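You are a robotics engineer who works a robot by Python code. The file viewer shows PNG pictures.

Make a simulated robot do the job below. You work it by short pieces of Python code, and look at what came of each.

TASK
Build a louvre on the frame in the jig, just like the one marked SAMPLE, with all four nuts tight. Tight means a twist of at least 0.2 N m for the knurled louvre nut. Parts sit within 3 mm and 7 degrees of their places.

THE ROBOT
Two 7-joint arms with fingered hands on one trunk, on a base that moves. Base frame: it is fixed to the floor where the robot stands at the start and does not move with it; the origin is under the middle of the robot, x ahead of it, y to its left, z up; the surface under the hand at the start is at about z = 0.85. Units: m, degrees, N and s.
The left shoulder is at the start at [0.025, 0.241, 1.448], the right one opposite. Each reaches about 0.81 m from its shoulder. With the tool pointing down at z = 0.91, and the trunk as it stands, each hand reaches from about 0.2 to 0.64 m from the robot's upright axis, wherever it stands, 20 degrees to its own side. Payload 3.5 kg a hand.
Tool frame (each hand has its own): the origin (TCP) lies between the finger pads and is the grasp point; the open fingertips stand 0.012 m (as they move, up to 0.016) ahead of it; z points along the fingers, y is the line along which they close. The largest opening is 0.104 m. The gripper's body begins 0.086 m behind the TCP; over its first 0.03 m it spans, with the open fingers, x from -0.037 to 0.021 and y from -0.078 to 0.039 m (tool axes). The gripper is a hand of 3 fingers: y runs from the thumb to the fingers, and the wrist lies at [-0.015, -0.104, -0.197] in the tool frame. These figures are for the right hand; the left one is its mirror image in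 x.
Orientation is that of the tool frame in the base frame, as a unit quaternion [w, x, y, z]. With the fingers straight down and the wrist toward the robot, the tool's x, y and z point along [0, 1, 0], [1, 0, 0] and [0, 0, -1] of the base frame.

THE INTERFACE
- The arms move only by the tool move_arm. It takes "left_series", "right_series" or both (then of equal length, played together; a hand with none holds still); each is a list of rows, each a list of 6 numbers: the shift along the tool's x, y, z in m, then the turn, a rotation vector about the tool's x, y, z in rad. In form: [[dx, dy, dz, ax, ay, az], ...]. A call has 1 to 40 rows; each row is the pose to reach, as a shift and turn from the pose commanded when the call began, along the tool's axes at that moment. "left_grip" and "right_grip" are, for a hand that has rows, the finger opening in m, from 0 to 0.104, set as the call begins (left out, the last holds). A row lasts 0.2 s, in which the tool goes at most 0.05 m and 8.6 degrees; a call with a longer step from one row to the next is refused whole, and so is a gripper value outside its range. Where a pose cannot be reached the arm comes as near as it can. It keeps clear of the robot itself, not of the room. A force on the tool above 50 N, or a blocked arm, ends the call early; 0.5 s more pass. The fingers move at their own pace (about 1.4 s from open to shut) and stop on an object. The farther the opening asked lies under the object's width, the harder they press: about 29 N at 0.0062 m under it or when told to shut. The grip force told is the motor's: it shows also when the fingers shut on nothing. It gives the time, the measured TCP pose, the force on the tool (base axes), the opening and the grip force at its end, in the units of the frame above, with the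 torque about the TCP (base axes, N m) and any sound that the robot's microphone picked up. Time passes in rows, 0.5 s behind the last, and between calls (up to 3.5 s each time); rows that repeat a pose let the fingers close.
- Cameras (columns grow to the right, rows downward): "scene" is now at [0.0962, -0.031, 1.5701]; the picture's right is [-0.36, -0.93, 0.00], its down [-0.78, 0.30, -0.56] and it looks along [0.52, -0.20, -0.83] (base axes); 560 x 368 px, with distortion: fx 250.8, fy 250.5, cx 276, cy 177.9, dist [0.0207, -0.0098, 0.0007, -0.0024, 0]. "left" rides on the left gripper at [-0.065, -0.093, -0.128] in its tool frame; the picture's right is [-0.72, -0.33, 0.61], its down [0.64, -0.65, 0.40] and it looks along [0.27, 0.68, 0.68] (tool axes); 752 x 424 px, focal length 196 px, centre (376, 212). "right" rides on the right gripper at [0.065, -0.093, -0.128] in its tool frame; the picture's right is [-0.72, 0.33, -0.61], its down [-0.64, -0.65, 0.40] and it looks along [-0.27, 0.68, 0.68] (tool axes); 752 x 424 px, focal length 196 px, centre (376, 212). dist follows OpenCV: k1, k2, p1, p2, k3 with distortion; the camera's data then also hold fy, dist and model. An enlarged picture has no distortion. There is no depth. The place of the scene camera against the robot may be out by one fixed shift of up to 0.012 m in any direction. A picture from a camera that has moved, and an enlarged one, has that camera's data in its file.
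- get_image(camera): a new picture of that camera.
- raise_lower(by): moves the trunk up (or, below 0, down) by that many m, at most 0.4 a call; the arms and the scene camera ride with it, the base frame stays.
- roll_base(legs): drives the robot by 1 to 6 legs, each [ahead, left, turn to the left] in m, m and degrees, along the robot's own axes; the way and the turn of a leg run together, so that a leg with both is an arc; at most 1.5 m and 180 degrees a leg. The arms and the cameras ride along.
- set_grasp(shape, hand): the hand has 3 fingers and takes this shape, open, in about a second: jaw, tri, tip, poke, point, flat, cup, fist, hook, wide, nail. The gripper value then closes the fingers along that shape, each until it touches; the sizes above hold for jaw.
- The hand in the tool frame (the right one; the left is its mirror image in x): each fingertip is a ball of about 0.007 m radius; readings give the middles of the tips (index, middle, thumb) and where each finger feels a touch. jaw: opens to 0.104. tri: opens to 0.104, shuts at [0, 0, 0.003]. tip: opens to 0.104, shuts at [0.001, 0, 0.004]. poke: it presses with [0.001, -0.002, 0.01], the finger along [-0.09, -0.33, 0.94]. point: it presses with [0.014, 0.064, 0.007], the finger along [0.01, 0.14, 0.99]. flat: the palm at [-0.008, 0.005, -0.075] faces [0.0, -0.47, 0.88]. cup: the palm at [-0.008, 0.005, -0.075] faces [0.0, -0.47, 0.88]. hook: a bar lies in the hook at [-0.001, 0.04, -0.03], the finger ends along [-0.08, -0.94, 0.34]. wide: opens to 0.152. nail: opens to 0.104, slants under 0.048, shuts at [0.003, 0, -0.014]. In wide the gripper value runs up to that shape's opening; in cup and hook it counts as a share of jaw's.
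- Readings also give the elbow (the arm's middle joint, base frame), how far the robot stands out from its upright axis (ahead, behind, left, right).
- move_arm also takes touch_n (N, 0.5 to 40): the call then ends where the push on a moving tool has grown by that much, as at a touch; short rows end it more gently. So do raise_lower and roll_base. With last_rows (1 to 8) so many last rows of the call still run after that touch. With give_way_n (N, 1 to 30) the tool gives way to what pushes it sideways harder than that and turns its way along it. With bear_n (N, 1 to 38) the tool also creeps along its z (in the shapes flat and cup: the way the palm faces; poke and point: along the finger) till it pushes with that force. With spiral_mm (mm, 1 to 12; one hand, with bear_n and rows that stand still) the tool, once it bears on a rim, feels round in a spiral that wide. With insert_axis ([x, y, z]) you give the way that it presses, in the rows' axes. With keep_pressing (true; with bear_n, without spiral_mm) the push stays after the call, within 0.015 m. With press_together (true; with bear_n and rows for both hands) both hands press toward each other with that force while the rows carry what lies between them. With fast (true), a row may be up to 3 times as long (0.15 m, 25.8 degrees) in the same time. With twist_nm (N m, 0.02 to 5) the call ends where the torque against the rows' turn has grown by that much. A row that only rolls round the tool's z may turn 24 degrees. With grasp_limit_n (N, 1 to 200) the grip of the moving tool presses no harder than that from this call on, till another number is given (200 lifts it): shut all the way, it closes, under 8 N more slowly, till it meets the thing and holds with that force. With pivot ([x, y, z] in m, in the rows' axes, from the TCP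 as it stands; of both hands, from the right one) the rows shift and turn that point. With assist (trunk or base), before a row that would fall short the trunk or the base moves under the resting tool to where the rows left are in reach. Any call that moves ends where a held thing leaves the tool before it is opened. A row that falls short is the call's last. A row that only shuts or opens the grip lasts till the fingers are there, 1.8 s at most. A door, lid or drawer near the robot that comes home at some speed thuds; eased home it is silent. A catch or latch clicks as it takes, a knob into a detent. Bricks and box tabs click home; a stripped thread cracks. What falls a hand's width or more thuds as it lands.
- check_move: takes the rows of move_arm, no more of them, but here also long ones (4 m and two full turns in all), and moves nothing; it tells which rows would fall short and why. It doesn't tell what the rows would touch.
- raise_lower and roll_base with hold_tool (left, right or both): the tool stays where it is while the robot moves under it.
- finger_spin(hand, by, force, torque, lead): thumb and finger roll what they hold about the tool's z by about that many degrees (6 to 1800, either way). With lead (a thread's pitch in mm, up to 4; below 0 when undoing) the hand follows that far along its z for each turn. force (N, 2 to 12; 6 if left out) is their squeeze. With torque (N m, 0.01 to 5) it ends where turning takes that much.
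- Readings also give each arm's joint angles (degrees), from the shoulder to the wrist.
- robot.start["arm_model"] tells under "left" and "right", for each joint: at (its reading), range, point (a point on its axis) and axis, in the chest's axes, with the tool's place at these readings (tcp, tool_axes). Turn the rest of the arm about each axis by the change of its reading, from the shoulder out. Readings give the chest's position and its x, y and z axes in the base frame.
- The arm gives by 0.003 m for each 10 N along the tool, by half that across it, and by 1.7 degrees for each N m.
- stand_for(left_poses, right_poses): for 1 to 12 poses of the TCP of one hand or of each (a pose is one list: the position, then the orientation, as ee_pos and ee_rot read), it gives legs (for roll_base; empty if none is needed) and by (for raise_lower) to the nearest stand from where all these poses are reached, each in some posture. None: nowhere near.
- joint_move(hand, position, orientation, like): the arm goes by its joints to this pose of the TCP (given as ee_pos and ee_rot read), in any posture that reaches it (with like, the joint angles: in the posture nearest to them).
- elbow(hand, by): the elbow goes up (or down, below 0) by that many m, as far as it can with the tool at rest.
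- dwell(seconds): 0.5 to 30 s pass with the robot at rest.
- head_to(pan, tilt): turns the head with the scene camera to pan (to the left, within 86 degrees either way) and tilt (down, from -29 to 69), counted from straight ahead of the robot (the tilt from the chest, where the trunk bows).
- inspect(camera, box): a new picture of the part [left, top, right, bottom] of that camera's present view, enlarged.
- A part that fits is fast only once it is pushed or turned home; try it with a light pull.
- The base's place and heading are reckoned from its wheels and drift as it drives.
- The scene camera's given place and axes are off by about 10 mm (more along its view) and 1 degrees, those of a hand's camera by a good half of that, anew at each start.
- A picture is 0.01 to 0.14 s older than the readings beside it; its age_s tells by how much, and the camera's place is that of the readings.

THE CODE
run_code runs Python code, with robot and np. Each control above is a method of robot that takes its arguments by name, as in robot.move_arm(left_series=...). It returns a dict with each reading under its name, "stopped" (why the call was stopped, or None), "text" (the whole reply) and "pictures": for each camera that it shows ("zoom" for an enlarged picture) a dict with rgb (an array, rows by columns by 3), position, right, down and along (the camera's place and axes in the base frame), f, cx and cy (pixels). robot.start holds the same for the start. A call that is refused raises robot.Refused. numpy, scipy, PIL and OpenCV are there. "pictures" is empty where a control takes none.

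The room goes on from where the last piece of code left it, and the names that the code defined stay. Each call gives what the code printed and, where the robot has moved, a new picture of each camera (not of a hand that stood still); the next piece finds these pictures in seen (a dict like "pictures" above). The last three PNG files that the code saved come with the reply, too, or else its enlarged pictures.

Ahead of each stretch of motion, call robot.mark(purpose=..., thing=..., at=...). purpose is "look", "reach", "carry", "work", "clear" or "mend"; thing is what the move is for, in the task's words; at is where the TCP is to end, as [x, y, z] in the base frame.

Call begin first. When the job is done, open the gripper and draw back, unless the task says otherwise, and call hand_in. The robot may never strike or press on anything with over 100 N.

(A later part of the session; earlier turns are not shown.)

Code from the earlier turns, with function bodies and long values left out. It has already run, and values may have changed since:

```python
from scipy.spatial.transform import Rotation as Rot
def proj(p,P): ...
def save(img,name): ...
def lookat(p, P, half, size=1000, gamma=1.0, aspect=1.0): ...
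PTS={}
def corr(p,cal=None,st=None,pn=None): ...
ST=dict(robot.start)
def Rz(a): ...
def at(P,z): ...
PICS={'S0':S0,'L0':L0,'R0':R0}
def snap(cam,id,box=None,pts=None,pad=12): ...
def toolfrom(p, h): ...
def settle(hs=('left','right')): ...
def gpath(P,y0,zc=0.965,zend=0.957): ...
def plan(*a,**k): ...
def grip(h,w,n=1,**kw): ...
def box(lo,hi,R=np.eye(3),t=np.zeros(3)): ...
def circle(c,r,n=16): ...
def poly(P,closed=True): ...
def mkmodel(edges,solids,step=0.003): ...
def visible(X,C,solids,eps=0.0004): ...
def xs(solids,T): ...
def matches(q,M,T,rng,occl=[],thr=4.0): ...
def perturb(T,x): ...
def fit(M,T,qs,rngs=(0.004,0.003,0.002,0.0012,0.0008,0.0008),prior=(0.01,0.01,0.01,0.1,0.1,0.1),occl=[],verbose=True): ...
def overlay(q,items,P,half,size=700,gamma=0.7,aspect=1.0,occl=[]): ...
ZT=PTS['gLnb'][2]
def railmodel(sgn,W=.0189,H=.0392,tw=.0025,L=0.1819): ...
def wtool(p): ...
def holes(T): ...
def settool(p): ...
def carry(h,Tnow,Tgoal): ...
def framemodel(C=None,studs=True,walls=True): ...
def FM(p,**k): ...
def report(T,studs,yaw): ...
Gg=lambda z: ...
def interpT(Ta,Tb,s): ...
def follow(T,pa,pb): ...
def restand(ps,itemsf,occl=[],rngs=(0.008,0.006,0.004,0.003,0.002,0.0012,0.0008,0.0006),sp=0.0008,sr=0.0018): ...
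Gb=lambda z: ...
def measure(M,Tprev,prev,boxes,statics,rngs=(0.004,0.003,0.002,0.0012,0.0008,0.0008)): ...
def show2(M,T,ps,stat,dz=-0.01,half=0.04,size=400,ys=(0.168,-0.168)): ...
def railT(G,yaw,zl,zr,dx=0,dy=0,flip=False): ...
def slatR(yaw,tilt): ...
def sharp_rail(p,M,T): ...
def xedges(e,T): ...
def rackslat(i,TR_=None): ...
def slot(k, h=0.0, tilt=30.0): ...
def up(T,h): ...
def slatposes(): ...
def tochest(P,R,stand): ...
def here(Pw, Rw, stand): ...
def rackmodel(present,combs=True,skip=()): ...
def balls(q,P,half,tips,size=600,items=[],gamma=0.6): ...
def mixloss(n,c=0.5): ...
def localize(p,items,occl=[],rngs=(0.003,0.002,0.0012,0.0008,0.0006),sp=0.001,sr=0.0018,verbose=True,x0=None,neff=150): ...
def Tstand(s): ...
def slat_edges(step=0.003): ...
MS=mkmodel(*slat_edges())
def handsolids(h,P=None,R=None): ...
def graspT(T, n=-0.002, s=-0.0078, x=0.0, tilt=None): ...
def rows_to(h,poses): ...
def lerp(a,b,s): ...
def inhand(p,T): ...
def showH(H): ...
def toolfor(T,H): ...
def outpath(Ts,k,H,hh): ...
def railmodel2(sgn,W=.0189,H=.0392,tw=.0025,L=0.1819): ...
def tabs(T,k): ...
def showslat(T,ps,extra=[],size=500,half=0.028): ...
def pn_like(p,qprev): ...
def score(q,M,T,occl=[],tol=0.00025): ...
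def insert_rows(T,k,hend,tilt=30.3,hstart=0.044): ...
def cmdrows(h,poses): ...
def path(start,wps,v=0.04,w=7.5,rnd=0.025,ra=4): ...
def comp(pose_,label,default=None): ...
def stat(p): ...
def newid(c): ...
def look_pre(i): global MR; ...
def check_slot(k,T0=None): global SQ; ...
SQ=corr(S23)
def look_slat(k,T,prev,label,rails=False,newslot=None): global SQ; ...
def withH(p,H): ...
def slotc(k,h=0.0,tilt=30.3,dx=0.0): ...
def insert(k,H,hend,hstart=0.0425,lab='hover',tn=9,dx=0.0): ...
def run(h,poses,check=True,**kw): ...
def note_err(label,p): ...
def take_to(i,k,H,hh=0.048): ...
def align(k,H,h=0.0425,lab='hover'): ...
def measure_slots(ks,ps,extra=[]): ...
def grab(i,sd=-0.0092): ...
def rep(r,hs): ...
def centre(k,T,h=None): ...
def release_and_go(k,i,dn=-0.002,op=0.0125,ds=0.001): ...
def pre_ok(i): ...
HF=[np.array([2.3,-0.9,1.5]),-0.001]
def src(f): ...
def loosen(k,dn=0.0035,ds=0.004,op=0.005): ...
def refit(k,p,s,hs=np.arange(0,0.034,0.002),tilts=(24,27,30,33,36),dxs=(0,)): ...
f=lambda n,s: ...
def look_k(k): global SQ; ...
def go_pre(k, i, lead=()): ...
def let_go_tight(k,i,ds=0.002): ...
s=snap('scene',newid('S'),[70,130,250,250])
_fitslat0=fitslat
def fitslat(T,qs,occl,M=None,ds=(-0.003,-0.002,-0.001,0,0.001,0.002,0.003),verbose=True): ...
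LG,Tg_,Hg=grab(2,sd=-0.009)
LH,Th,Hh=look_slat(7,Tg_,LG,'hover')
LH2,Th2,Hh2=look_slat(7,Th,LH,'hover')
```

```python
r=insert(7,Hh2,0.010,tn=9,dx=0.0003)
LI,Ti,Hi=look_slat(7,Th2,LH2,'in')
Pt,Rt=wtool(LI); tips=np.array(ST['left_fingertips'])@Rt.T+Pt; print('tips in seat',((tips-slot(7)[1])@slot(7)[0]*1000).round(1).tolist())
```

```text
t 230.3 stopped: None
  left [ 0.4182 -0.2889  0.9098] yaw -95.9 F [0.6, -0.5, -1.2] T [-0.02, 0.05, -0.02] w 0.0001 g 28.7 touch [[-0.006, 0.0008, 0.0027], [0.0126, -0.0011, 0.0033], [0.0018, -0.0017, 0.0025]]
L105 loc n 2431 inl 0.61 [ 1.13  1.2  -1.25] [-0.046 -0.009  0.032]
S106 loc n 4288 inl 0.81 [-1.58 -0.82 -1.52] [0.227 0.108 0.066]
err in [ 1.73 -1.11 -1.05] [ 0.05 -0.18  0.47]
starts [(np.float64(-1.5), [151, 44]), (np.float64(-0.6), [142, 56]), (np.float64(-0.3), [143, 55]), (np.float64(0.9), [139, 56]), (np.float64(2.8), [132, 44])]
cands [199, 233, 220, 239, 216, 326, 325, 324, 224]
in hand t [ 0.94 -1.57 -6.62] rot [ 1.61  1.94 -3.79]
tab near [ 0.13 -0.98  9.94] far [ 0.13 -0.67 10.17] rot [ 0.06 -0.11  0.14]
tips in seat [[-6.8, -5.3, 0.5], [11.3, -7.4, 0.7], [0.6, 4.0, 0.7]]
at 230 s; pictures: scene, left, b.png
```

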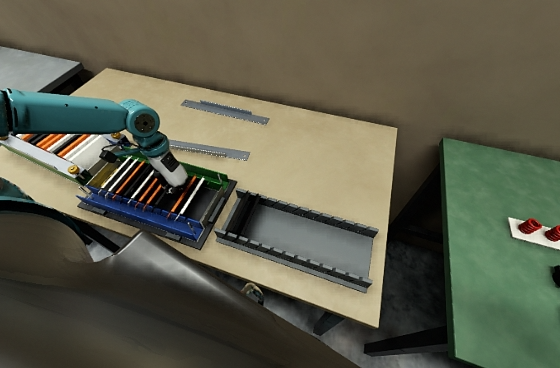

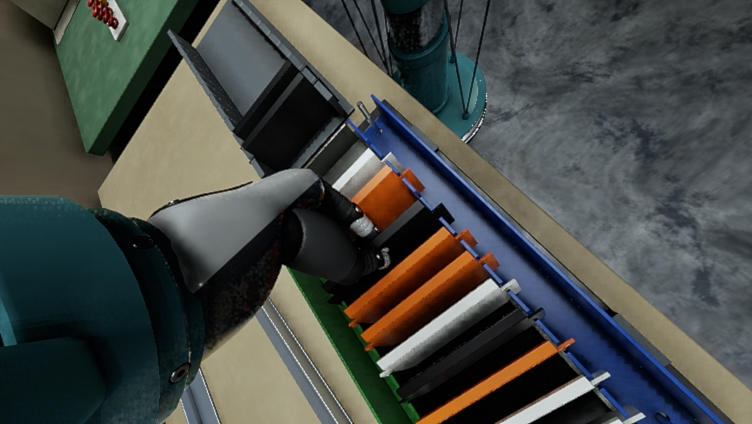

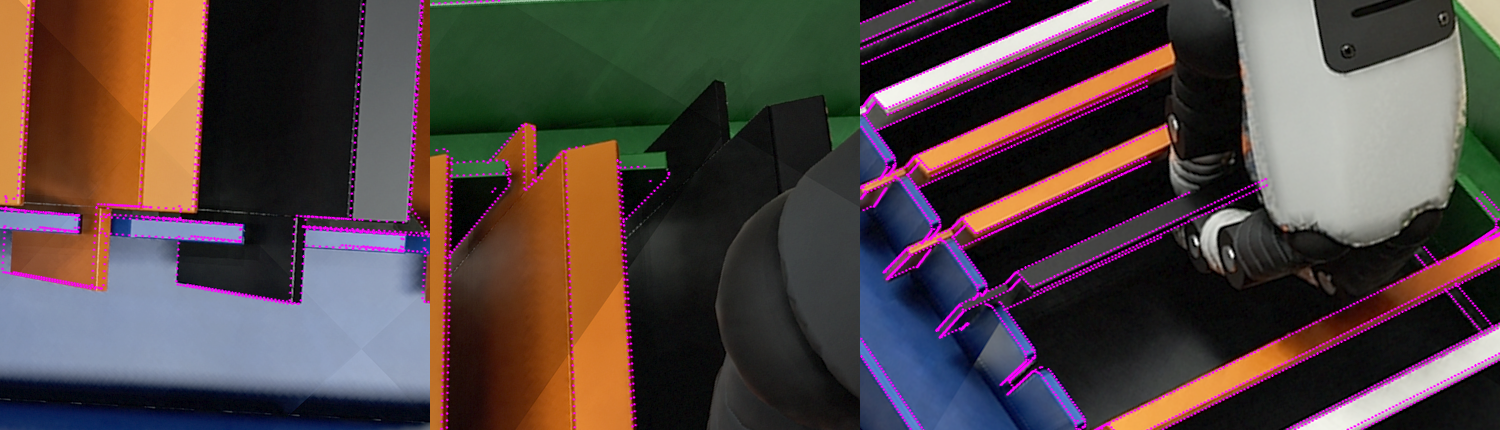

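```python
release_and_go(7,1,dn=-0.0025,ds=0.002); pre_ok(1)
s=snap('scene',newid('S'),[70,130,250,250]); localize(s,stat(s),handsolids('left'),x0=pn_like(s,SQ),sp=0.0015)
save(overlay(corr(s),stat(s),slot(7)[1]+[0,0,-0.01],0.12,1000,aspect=0.7),'c.png')
```

```text
t 233.8 stopped: None
  left [ 0.4014 -0.5451  0.9194] yaw -93.5 F [0.3, -0.3, -0.4] T [0.02, -0.01, -0.01] w 0.0142 g 0.1 touch None
L107 loc n 553 inl 0.89 [0.54 0.4  0.72] [ 0.007 -0.055  0.089]
err pre [ 2.77 -1.58  0.7 ] [0.02 0.28 0.2 ]
tips in slat [[-6.9, -16.5, 20.0], [10.4, -17.9, 19.9], [-0.7, 11.1, 19.4]]
S108 loc n 5139 inl 0.79 [-1.55 -0.93 -0.88] [0.217 0.137 0.049]
at 234 s; pictures: scene, left, b.png, c.png
```

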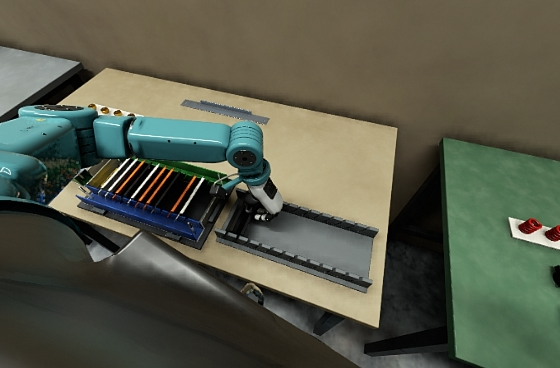

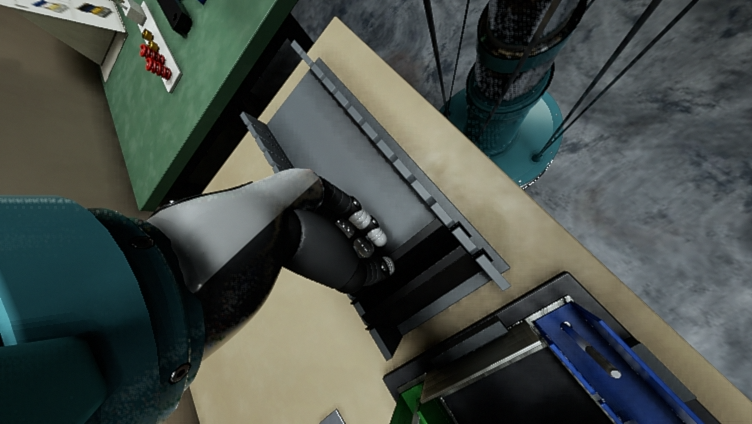

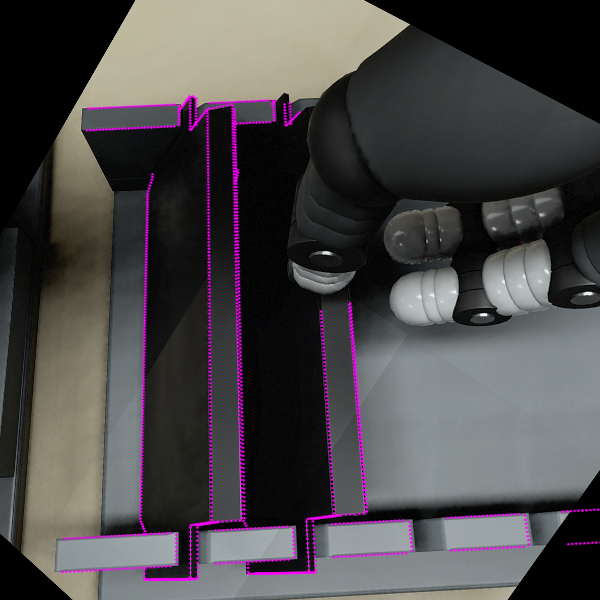

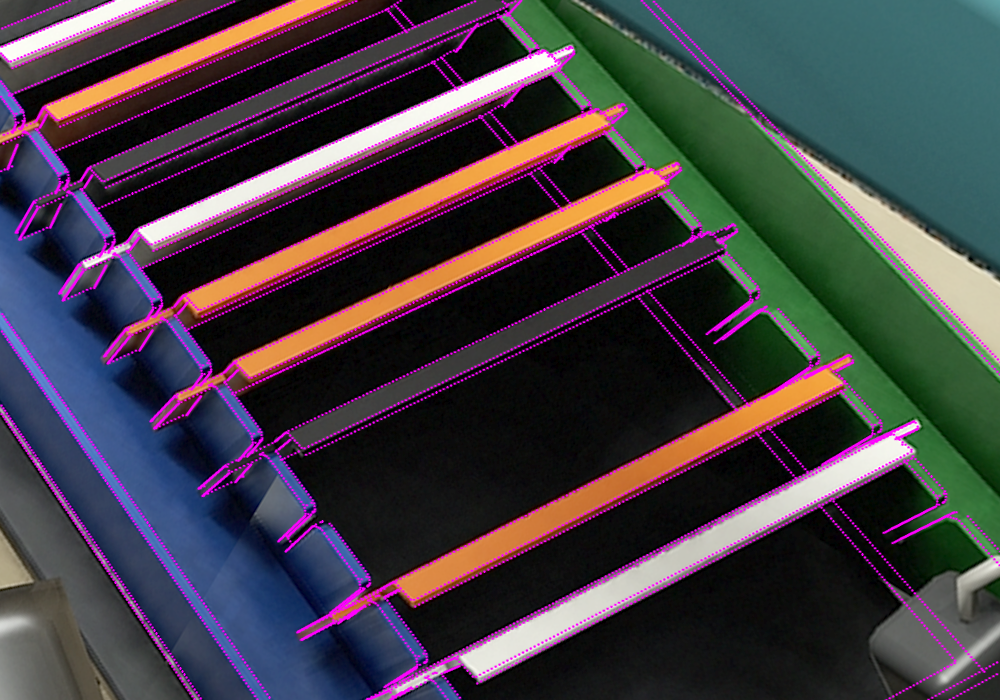

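```python
HF[0]=np.array([1.9,0.7,-1.0]); HF[1]=-0.0015
LG,Tg_,Hg=grab(1,sd=-0.009)
take_to(1,8,Hg)
LH,Th,Hh=look_slat(8,Tg_,LG,'hover')
```

```text
t 235.6 stopped: None
  left [ 0.4044 -0.5325  0.8948] yaw -93.4 F [0.3, -0.1, -0.3] T [0.0, 0.01, -0.04] w 0.0142 g 0.1 touch None
t 236.7 stopped: None
  left [ 0.4046 -0.5306  0.895 ] yaw -93.4 F [0.18, 0.12, 0.33] T [-0.04, 0.03, -0.03] w 0.0013 g 28.8 touch [[-0.004, -0.0007, 0.0031], [0.0106, -0.002, 0.003], [-0.0001, -0.0031, 0.0018]]
[[-0.0037, 0.0041, 0.0031], [0.0114, 0.0038, 0.0033], [-0.0006, -0.008, 0.0023]]
L109 loc n 349 inl 0.81 [ 1.24  0.85 -0.01] [ 0.002 -0.111  0.018]
err grip [ 2.58 -1.22 -0.99] [-0.05  0.14  0.28]
in hand t [ 0.21 -2.06 -5.31] rot [ 3.47 -0.15  0.12]
t 239.9 stopped: None
  left [ 0.4156 -0.3331  0.9421] yaw -94.1 F [-0.5, -0.1, 0.1] T [0.0, -0.01, -0.03] w 0.0001 g 28.6 touch [[-0.0055, 0.0014, 0.0012], [0.0108, -0.0002, 0.0035], [0.0003, -0.0019, 0.002]]
L110 loc n 2391 inl 0.68 [-0.51 -0.37 -1.24] [-0.102  0.037 -0.078]
S111 loc n 4553 inl 0.80 [-1.47 -0.95 -1.66] [0.239 0.108 0.076]
err hover [ 1.61 -2.09 -1.19] [-0.09  0.13  0.05]
starts [(np.float64(-1.3), [227, 137]), (np.float64(-1.2), [224, 145]), (np.float64(-0.9), [232, 103]), (np.float64(0.8), [233, 104]), (np.float64(0.9), [229, 107])]
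cands [369, 277, 368, 369, 365, 315, 291, 230, 200]
in hand t [ 0.06 -0.55 -7.72] rot [ 4.16 -0.4  -1.67]
tab near [-1.14 -1.44 50.99] far [-1.17 -0.34 48.68] rot [2.18 1.07 0.51]
at 240 s; pictures: scene, left, b.png
```

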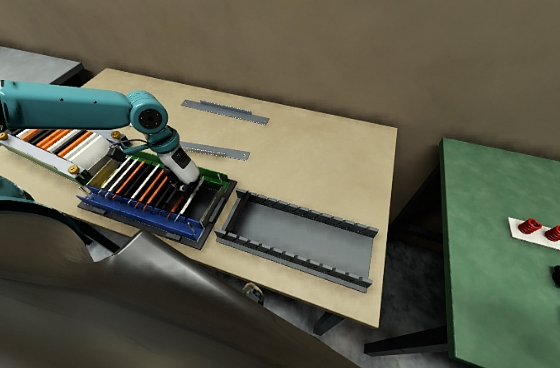

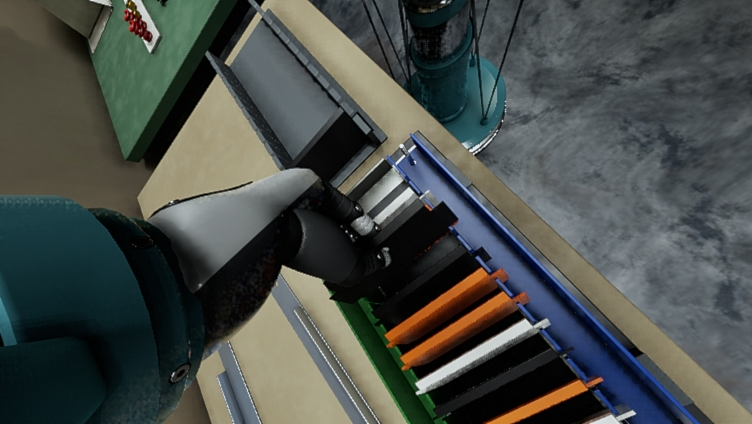

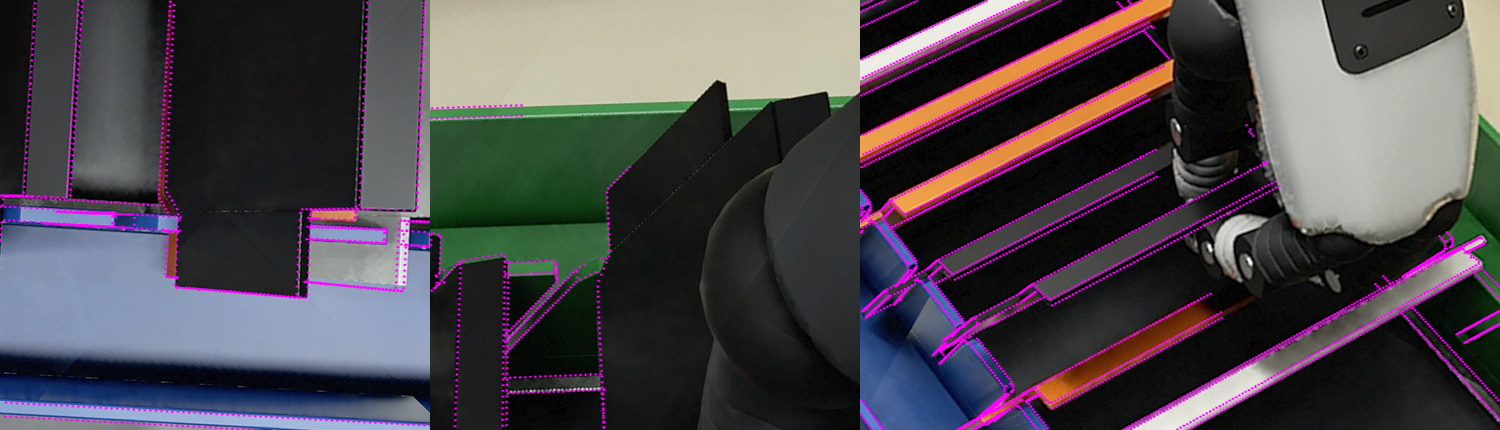

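```python
r=insert(8,Hh,0.0225,tn=9,dx=0.0003)
LI,Ti,Hi=look_slat(8,Th,LH,'in')
Pt,Rt=wtool(LI); tips=np.array(ST['left_fingertips'])@Rt.T+Pt; print('tips in seat',((tips-slot(8)[1])@slot(8)[0]*1000).round(1).tolist())
```

```text
t 242.2 stopped: None
  left [ 0.4181 -0.3187  0.9193] yaw -94.8 F [-0.5, 0.3, -0.3] T [-0.04, -0.01, 0.01] w 0.0001 g 28.8 touch [[-0.0068, 0.001, 0.0022], [0.0108, 0.0002, 0.0032], [-0.0005, -0.0019, 0.0018]]
L112 loc n 2416 inl 0.66 [ 0.02  0.16 -0.32] [-0.098 -0.013 -0.125]
S113 loc n 4420 inl 0.80 [-1.41 -1.11 -1.71] [0.246 0.106 0.085]
err in [ 1.69 -1.44 -1.44] [0.11 0.09 0.33]
starts [(np.float64(-3.4), [210, 137]), (np.float64(-1.5), [204, 74]), (np.float64(-0.3), [211, 70]), (np.float64(1.9), [202, 75]), (np.float64(2.6), [194, 79])]
cands [347, 204, 203, 231, 253, 339, 344, 339, 277]
in hand t [-0.12 -0.8  -7.9 ] rot [ 3.45  0.08 -1.56]
tab near [ 0.48 -0.03 21.74] far [ 0.47  0.84 22.53] rot [-0.2  -0.36  0.4 ]
tips in seat [[-5.9, -5.3, 11.2], [11.7, -5.0, 11.3], [-0.8, 5.3, 11.2]]
at 242 s; pictures: scene, left, b.png
```

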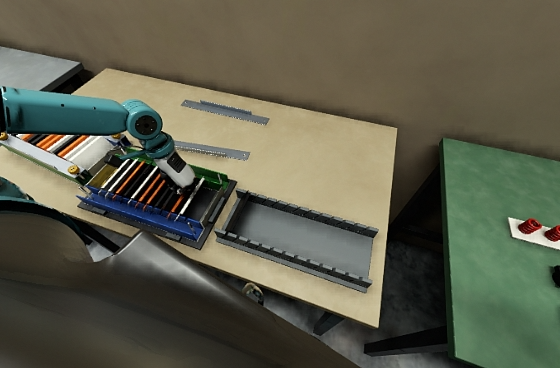

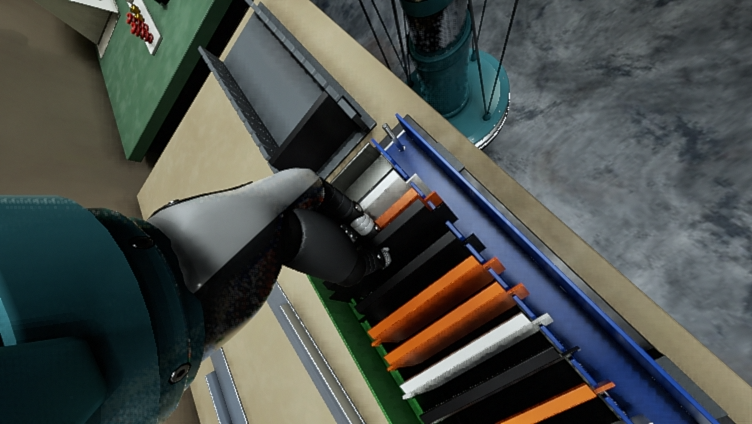

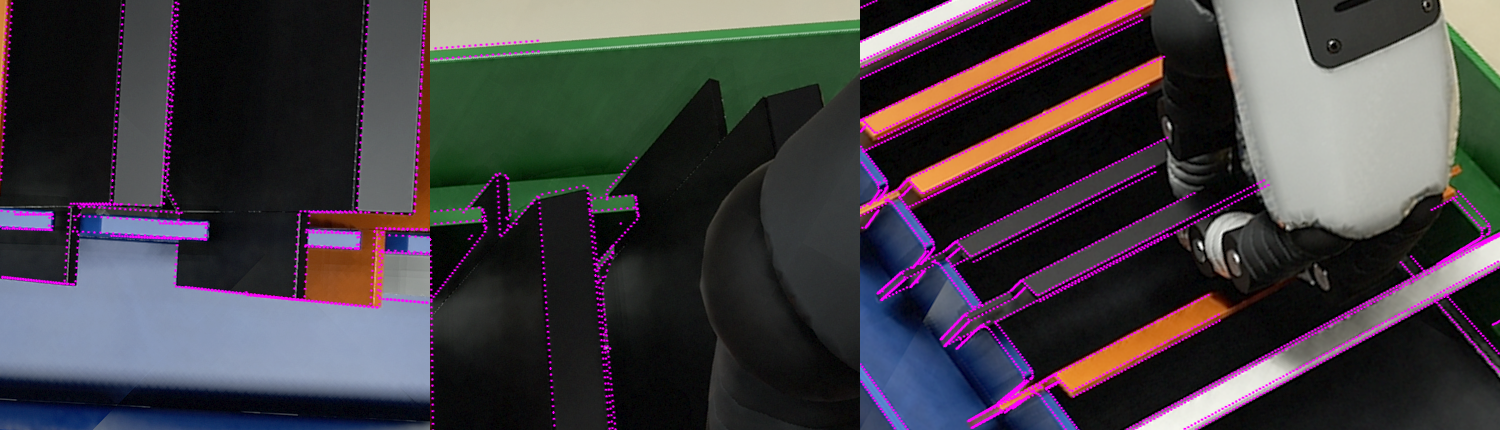

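```python
let_go_tight(8,0,ds=0.0033); pre_ok(0)
s=snap('scene',newid('S'),[70,130,250,250]); localize(s,stat(s),handsolids('left'),x0=pn_like(s,SQ),sp=0.0015)
save(overlay(corr(s),stat(s),slot(8)[1]+[0,0,-0.01],0.12,1000,aspect=0.7),'c.png')
```

```text
t 243.3 stopped: None
  left [ 0.417  -0.3173  0.9243] yaw -94.6 F [0.4, -0.1, -0.7] T [0.0, 0.02, -0.01] w 0.0059 g 0.1 touch [None, None, [-0.0004, -0.0023, 0.0018]]
t 247.0 stopped: None
  left [ 0.405 -0.515  0.918] yaw -93.5 F [-0.1, 0.2, 0.0] T [0.01, 0.0, 0.01] w 0.0144 g 0.0 touch None
L114 loc n 294 inl 0.76 [-0.11  0.15  0.95] [-0.07  -0.027 -0.017]
err pre [ 2.73 -0.95 -1.01] [0.03 0.14 0.36]
tips in slat [[-6.3, -17.6, 17.7], [11.2, -16.8, 16.6], [-0.4, 10.6, 15.9]]
S115 loc n 5311 inl 0.78 [-1.46 -1.07 -0.54] [0.203 0.14  0.054]
at 247 s; pictures: scene, left, b.png, c.png
```

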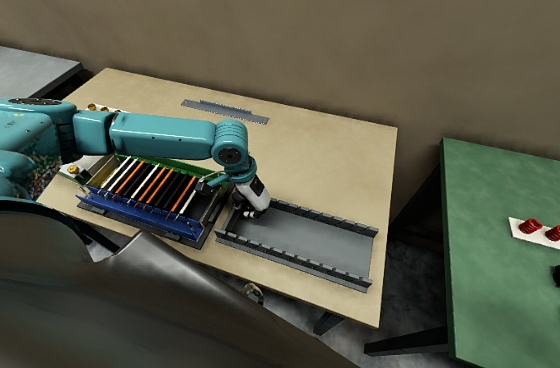

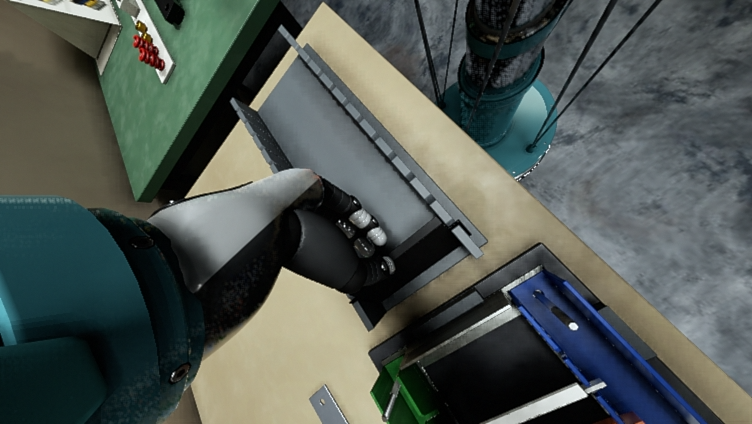

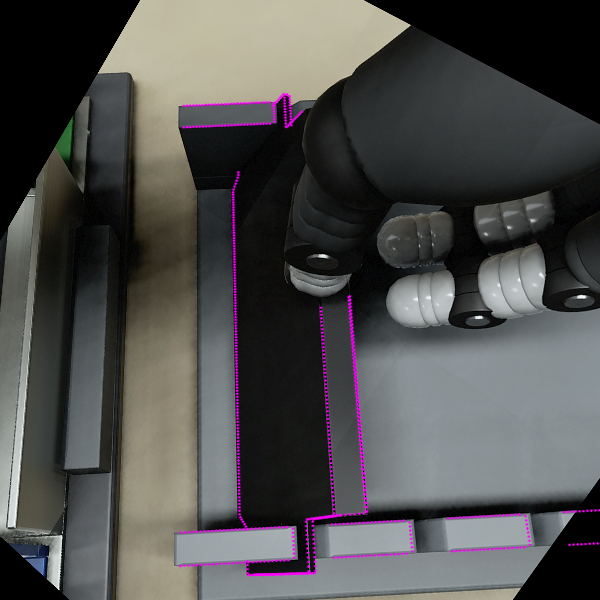

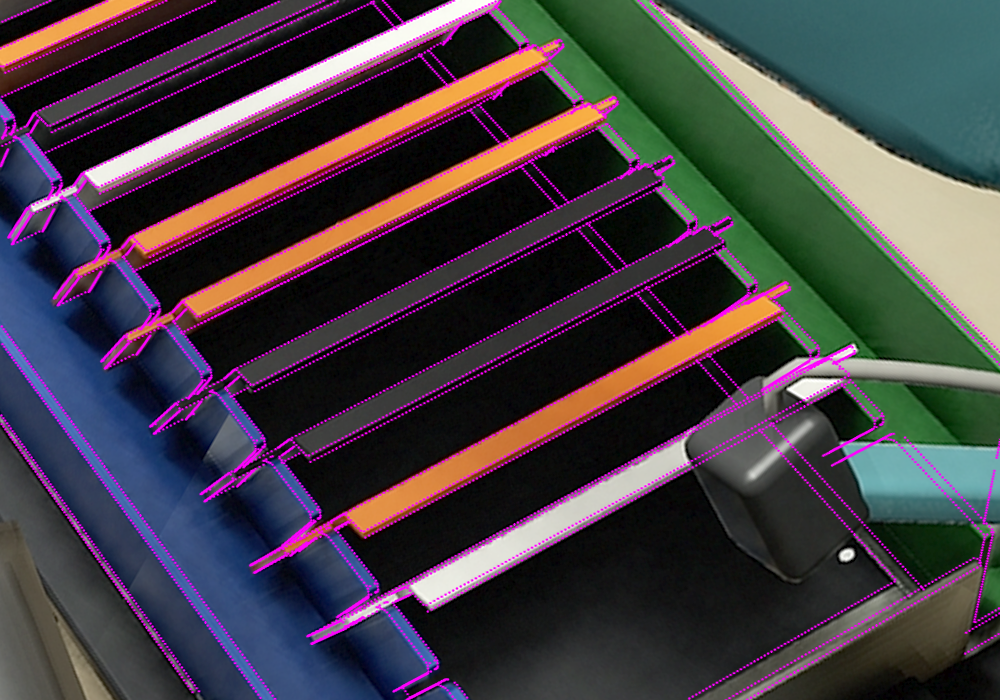

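```python
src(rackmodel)
print([ (s_[1].round(4),s_[2].round(4)) for s_ in FM(LI)['solids']])
HF[0]=np.array([2.2,0.5,-1.5])
try:
    LG,Tg_,Hg=grab(0,sd=-0.009)
except Exception as e:
    import traceback; traceback.print_exc(); raise
take_to(0,11,Hg)
LH,Th,Hh=look_slat(11,Tg_,LG,'hover')
```

```text
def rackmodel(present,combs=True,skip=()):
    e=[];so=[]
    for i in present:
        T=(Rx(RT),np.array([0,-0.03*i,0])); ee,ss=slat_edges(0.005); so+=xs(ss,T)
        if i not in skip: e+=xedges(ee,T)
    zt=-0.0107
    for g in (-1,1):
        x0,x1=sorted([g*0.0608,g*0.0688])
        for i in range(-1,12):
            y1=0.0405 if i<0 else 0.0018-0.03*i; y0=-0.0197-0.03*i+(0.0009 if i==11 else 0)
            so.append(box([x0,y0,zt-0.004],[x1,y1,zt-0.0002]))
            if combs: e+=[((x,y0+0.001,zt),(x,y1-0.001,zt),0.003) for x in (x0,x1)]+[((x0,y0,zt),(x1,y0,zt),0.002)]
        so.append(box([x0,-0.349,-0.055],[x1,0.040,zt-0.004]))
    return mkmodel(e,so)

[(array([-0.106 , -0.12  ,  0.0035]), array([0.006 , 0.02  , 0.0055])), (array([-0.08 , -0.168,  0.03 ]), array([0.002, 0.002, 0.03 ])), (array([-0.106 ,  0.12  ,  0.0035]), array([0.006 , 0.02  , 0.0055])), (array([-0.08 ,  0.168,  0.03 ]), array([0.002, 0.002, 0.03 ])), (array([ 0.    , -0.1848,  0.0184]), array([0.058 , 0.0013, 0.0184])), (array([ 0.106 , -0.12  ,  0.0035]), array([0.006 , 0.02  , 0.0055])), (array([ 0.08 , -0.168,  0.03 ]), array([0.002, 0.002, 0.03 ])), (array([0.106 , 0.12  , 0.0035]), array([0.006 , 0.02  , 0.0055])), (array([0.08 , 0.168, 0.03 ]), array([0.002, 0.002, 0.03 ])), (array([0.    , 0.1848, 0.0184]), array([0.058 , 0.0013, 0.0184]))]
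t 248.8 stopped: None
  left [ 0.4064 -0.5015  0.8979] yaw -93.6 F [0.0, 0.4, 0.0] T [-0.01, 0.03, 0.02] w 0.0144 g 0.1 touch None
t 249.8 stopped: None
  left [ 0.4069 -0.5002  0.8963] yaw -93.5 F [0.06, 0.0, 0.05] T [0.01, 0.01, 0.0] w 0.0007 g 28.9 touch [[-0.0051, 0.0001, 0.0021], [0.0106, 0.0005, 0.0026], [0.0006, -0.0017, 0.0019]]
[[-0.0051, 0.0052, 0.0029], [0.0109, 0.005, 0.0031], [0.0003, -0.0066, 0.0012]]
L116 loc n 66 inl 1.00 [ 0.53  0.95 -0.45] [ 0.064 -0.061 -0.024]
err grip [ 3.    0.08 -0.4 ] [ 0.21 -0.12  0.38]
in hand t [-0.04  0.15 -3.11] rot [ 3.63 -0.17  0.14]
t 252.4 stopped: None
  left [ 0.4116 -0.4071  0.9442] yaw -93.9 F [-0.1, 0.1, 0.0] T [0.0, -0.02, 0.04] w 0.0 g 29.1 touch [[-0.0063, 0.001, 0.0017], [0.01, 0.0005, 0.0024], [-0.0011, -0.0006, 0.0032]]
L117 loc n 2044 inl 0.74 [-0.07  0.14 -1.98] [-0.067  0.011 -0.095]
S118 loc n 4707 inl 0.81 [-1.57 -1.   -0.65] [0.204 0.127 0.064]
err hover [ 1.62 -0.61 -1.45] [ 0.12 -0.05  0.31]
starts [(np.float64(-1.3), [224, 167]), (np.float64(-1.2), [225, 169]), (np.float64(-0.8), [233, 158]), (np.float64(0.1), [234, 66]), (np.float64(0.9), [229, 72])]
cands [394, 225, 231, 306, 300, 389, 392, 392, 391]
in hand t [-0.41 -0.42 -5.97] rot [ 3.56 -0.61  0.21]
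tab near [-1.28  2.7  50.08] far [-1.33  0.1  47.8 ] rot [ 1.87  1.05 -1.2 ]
at 252 s; pictures: scene, left, b.png
```

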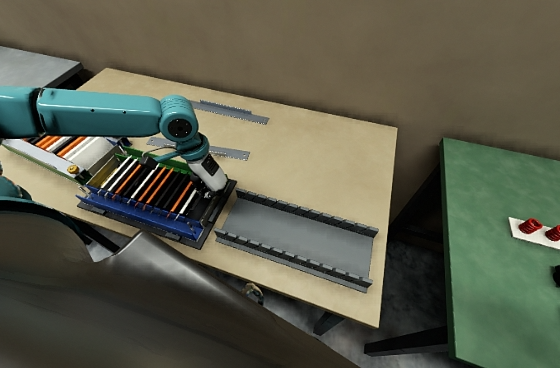

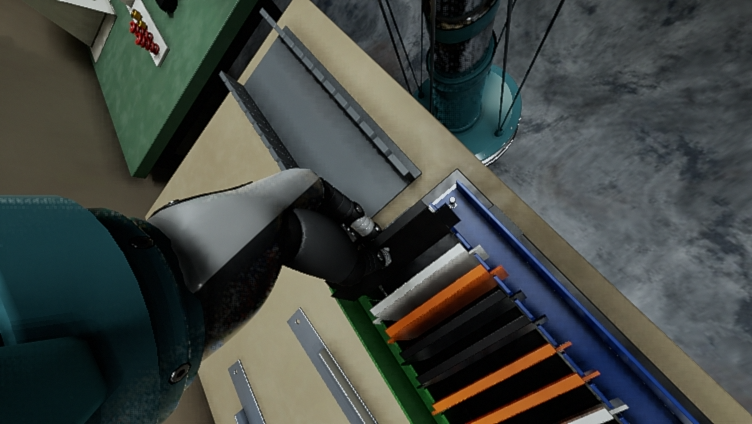

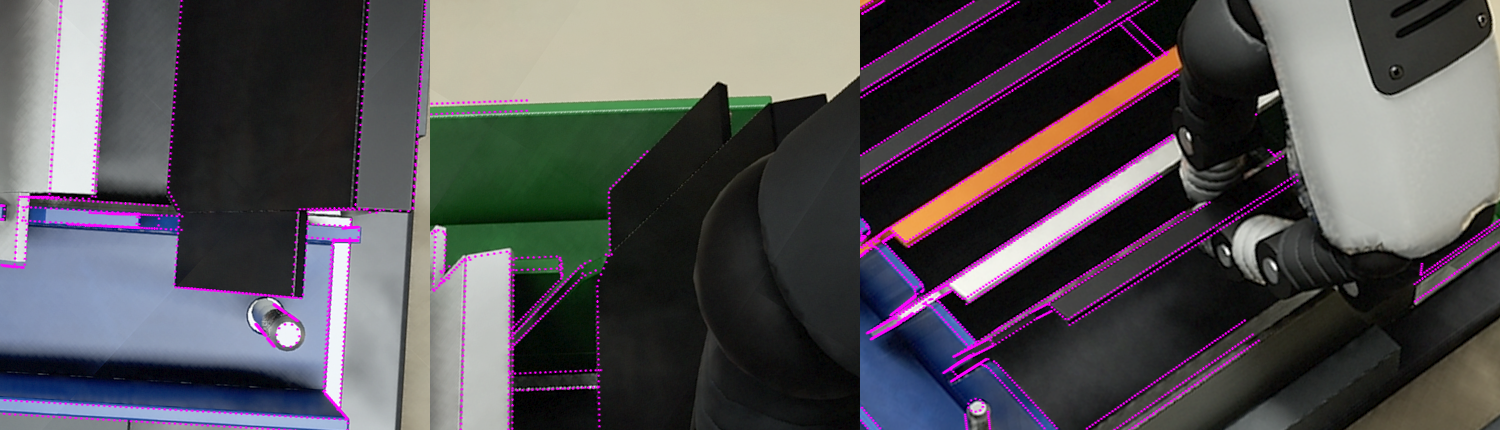

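```python
r=insert(11,Hh,0.012,tn=9,dx=0.0)
LI,Ti,Hi=look_slat(11,Th,LH,'in')
Pt,Rt=wtool(LI); tips=np.array(ST['left_fingertips'])@Rt.T+Pt; print('tips in seat',((tips-slot(11)[1])@slot(11)[0]*1000).round(1).tolist())
```

```text
t 255.2 stopped: None
  left [ 0.414  -0.3892  0.9122] yaw -93.4 F [0.4, -0.2, -0.4] T [0.02, 0.02, 0.02] w 0.0 g 28.9 touch [[-0.0053, 0.0013, 0.0016], [0.0107, 0.0007, 0.0034], [-0.0008, -0.0012, 0.0014]]
L119 loc n 1917 inl 0.74 [1.5  0.06 0.29] [-0.045 -0.084 -0.124]
S120 loc n 4640 inl 0.80 [-1.51 -1.12 -0.8 ] [0.217 0.135 0.057]
err in [ 1.99 -1.32 -1.76] [ 0.11 -0.17  0.12]
starts [(np.float64(-2.4), [170, 168]), (np.float64(-1.3), [178, 166]), (np.float64(-0.9), [181, 153]), (np.float64(1.2), [183, 86]), (np.float64(0.8), [164, 116])]
cands [345, 265, 268, 272, 348, 328, 333, 277, 278]
in hand t [-0.4  -0.69 -6.34] rot [ 3.53  0.27 -0.59]
tab near [ 1.28 -1.35 11.32] far [ 1.24  0.75 13.56] rot [ 0.26 -1.04  0.97]
tips in seat [[-4.6, -6.7, 3.6], [12.2, -6.7, 3.5], [-0.6, 4.7, 3.6]]
at 255 s; pictures: scene, left, b.png
```

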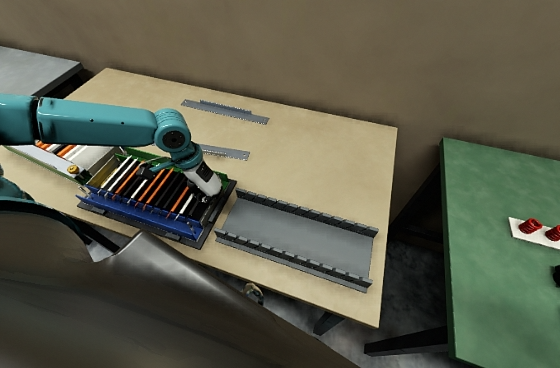

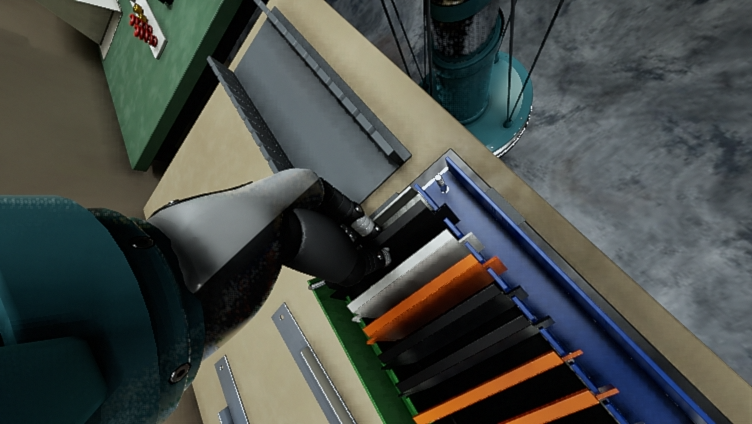

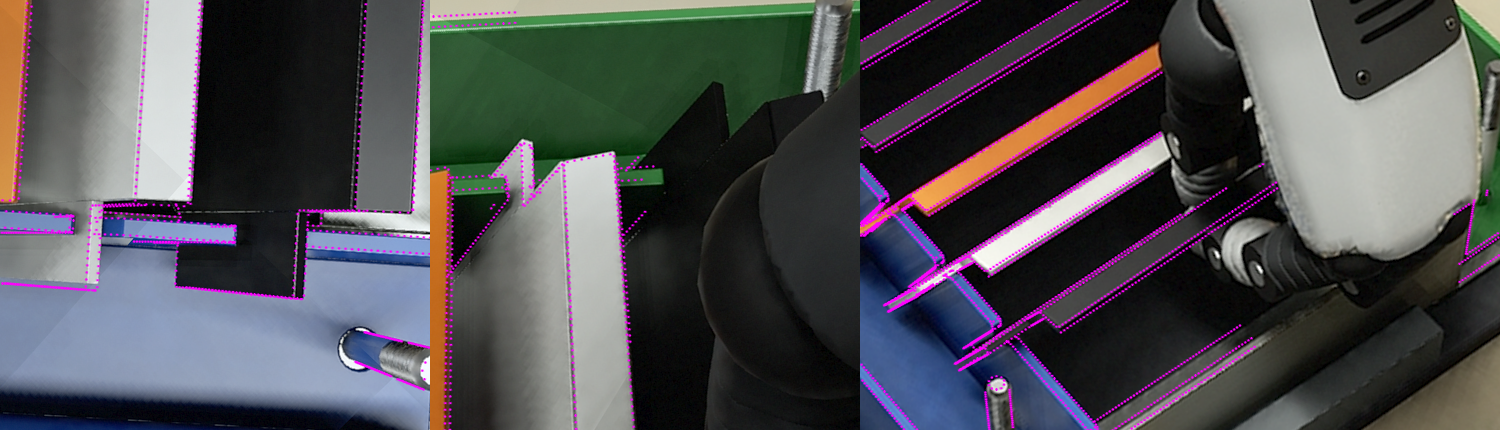

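```python
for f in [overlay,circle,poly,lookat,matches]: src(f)
def strip_model(rh=0.015,rl=0.22,rt=0.002,ry=0.018,th=0.002,holes_=True,step=0.004):
    # origin: middle of the underside; rib on the +x side
    w=0.019;L=0.182; e=[]
    def bx(lo,hi,st):
        out=[]
        for a in range(3):
            b,c=[j for j in range(3) if j!=a]
            for u in (lo[b],hi[b]):
                for v in (lo[c],hi[c]):
                    p=np.zeros(3);q=np.zeros(3);p[a]=lo[a];q[a]=hi[a];p[b]=q[b]=u;p[c]=q[c]=v
                    if hi[a]-lo[a]>0.004: out.append((p,q,st if hi[a]-lo[a]>0.05 else 0.002))
        return out
    e+=bx([-w,-L,0],[w,L,th],step)
    er=bx([ry-rt/2,-rl/2,th],[ry+rt/2,rl/2,th+rh],step); e+=[a for a in er if not (abs(a[0][2]-th)<1e-9 and abs(a[1][2]-th)<1e-9 and a[0][0]>ry)]
    if holes_:
        for y in (-0.168,0.168):
            c=[np.array([0.004*np.cos(a),y+0.004*np.sin(a),th]) for a in np.linspace(0,2*np.pi,17)]
            e+=[(c[i],c[i+1],0.01) for i in range(16)]
    so=[box([-w+2e-4,-L+2e-4,2e-4],[w-2e-4,L-2e-4,th-2e-4]),box([ry-rt/2+2e-4,-rl/2+2e-4,th-2e-4],[ry+rt/2-2e-4,rl/2-2e-4,th+rh-2e-4])]
    return mkmodel(e,so)
MST=strip_model()
def stripT(a,b,flip):
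    d=PTS[a]-PTS[b]; yaw=np.degrees(np.arctan2(-d[0],d[1])); c=(PTS[a]+PTS[b])/2
    return Rz(yaw+(180 if flip else 0)),at(c,ZT)
T1=stripT('h1L','h1R',True); T2=stripT('h2L','h2R',False); print(T1,T2)
for id_,p in PICS.items():
    q=corr(p); H_,W_=p['rgb'].shape[:2]; o=[]
    for T in (T1,T2):
        X=np.array([T[1]+T[0]@[0,y,0] for y in (-0.17,0,0.17)]); z=(X-q['position'])@q['along']
        if (z<0.01).any(): o.append(None); continue
        uv=proj(q,X); o.append(int(((uv[:,0]>0)&(uv[:,0]<W_)&(uv[:,1]>0)&(uv[:,1]<H_)).sum()))
    if any(o): print(id_,o,q['position'].round(2),end=' | ')
```

```text
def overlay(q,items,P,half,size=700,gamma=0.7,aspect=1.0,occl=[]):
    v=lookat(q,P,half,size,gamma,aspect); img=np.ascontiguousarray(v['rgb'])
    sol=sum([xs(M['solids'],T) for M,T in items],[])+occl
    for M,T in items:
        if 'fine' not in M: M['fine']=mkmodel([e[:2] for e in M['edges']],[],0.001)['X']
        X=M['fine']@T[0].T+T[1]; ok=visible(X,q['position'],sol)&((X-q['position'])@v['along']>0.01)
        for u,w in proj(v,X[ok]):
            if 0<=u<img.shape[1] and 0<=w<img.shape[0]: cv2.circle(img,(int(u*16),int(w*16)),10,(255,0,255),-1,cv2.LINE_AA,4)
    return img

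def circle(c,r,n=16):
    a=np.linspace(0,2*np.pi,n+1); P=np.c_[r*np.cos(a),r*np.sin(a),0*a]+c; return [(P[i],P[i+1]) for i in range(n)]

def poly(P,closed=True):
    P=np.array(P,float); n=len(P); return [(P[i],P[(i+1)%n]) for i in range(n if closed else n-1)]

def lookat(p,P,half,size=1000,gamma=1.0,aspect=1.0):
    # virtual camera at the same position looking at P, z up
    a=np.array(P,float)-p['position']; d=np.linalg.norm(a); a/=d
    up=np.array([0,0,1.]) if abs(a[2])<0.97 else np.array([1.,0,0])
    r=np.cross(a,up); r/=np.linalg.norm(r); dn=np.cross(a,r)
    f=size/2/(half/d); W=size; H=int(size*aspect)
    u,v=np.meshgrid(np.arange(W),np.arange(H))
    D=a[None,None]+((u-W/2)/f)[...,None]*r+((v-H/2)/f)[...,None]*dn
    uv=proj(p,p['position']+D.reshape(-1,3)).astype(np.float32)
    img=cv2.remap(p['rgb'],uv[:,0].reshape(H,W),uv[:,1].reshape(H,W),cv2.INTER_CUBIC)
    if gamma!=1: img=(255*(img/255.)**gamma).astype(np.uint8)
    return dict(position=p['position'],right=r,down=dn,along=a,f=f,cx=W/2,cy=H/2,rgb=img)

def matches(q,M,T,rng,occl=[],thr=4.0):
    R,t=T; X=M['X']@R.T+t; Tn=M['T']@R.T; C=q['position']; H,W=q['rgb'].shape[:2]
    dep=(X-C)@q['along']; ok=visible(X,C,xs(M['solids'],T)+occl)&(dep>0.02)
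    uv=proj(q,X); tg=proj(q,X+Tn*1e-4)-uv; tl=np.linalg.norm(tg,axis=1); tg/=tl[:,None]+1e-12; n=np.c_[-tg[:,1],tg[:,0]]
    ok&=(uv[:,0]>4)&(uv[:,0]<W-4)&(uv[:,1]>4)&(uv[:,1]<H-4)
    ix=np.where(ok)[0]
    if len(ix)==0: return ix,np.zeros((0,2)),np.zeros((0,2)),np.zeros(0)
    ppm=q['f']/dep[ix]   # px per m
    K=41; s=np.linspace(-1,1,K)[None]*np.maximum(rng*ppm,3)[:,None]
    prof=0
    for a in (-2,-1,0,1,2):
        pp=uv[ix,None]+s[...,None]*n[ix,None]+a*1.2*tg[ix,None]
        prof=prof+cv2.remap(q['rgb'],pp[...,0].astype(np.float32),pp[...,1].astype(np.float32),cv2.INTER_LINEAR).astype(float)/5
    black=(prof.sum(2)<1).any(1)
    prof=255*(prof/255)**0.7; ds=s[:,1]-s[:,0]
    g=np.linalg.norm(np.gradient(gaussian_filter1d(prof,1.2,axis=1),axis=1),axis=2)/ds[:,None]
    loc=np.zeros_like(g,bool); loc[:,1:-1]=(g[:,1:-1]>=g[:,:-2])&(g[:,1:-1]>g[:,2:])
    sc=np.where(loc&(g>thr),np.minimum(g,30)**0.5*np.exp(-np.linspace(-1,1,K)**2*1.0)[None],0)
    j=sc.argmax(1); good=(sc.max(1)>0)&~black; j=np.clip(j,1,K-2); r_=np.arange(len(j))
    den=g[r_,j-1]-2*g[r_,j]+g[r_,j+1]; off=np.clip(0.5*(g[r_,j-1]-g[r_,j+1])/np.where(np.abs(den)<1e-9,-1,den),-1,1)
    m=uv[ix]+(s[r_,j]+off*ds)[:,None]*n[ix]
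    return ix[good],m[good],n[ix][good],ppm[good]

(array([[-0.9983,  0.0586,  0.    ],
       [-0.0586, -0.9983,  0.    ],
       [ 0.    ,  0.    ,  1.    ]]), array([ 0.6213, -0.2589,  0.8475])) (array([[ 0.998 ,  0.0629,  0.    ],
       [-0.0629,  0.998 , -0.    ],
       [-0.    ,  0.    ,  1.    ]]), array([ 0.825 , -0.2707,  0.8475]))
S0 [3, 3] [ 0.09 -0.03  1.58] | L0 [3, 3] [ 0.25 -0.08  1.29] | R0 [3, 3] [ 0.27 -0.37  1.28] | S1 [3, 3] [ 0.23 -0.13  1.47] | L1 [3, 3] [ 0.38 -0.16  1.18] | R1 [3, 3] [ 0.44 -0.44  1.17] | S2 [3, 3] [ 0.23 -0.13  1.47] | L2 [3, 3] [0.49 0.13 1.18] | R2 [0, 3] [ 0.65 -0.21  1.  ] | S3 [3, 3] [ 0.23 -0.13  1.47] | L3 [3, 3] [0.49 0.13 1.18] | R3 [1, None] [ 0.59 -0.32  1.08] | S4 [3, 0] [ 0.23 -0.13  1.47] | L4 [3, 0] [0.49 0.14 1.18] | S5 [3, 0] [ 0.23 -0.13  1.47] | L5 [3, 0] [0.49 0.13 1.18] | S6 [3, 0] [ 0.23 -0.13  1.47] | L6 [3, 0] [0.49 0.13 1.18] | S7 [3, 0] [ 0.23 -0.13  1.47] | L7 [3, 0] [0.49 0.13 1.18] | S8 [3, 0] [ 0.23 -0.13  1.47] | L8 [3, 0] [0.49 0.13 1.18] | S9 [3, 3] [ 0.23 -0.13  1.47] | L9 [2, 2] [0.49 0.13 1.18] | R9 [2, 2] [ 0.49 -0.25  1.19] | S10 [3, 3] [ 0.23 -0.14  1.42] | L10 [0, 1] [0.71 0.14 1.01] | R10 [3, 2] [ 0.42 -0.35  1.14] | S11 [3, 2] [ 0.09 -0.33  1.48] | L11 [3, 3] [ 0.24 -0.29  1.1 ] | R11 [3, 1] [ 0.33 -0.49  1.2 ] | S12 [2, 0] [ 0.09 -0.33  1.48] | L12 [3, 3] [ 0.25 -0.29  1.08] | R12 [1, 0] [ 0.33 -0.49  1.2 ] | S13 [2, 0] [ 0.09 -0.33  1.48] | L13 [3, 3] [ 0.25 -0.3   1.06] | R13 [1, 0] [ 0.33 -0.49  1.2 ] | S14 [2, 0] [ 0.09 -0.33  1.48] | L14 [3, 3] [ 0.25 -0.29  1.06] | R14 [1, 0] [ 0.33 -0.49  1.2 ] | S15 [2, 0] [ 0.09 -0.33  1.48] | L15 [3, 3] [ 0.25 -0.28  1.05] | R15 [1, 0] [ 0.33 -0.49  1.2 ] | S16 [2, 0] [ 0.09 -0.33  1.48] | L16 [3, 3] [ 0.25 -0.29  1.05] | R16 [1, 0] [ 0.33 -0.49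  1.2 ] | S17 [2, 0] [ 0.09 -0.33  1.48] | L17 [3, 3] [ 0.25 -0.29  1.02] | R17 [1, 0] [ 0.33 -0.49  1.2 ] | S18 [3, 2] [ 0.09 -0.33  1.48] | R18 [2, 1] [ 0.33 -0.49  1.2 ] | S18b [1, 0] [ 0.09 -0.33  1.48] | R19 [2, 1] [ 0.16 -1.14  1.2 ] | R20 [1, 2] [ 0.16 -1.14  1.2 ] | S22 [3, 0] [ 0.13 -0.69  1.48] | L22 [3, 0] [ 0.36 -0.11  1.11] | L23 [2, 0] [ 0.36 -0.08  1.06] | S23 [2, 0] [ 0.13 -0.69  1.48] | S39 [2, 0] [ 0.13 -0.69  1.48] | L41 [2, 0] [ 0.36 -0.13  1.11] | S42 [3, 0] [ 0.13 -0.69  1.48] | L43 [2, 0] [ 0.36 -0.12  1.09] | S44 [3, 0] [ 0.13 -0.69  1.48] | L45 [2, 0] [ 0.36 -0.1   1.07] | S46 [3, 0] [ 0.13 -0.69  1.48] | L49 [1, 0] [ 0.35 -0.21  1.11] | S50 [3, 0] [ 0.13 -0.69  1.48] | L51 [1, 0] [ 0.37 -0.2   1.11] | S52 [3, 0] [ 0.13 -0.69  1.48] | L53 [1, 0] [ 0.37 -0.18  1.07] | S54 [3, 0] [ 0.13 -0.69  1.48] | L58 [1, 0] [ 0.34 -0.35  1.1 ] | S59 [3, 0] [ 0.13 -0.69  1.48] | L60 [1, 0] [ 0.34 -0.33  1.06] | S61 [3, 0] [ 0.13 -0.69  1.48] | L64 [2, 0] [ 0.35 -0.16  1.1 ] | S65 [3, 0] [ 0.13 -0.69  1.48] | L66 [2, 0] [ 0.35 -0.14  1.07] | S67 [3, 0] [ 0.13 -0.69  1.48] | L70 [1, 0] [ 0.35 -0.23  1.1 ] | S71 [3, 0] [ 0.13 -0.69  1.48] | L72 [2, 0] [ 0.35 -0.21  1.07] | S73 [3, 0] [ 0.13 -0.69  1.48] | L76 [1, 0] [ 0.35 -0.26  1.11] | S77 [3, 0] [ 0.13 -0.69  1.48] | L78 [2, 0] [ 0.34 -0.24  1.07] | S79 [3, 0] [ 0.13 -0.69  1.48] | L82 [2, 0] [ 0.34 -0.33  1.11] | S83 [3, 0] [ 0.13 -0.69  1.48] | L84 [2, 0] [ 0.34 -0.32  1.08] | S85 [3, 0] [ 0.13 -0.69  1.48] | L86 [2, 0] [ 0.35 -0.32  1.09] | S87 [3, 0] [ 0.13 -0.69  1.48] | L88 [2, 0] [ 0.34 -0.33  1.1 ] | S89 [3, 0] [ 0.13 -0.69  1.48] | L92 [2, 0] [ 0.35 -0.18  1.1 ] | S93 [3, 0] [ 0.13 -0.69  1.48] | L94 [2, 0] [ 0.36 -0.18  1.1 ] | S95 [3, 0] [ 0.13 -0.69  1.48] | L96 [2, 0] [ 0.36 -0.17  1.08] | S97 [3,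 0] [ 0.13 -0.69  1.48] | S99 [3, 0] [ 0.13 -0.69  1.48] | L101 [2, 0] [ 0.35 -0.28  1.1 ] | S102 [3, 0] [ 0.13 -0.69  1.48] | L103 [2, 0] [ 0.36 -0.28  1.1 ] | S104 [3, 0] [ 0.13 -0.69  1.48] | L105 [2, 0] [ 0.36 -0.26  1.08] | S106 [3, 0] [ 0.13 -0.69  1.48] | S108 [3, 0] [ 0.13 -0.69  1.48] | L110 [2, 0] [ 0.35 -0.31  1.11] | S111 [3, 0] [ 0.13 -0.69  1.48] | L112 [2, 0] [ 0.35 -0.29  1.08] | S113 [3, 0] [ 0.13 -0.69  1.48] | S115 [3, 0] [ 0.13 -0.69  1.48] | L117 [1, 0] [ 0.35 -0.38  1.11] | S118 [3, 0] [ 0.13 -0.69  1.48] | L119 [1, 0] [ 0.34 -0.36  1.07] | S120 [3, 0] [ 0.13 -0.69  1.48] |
at 255 s; pictures: none, as the robot has not moved
```

```python
ims=[]
for id_ in ['R1','R10','L3','S1']:
    q=corr(PICS[id_]); ims.append(np.hstack([overlay(q,[(MST,T)],T[1]+T[0]@[0,g*y,0.005],0.06,380,aspect=0.7) for T,g in ((T1,-1),(T2,1)) for y in (0.14,-0.14)]))
save(np.vstack(ims),'b.png')
q=corr(PICS['R2']); save(np.hstack([overlay(q,[(MST,T2)],T2[1]+T2[0]@[0,y,0.005],0.06,750,aspect=0.7) for y in (0.13,-0.13)]),'c.png')
```

```text
at 255 s; pictures: b.png, c.png
```

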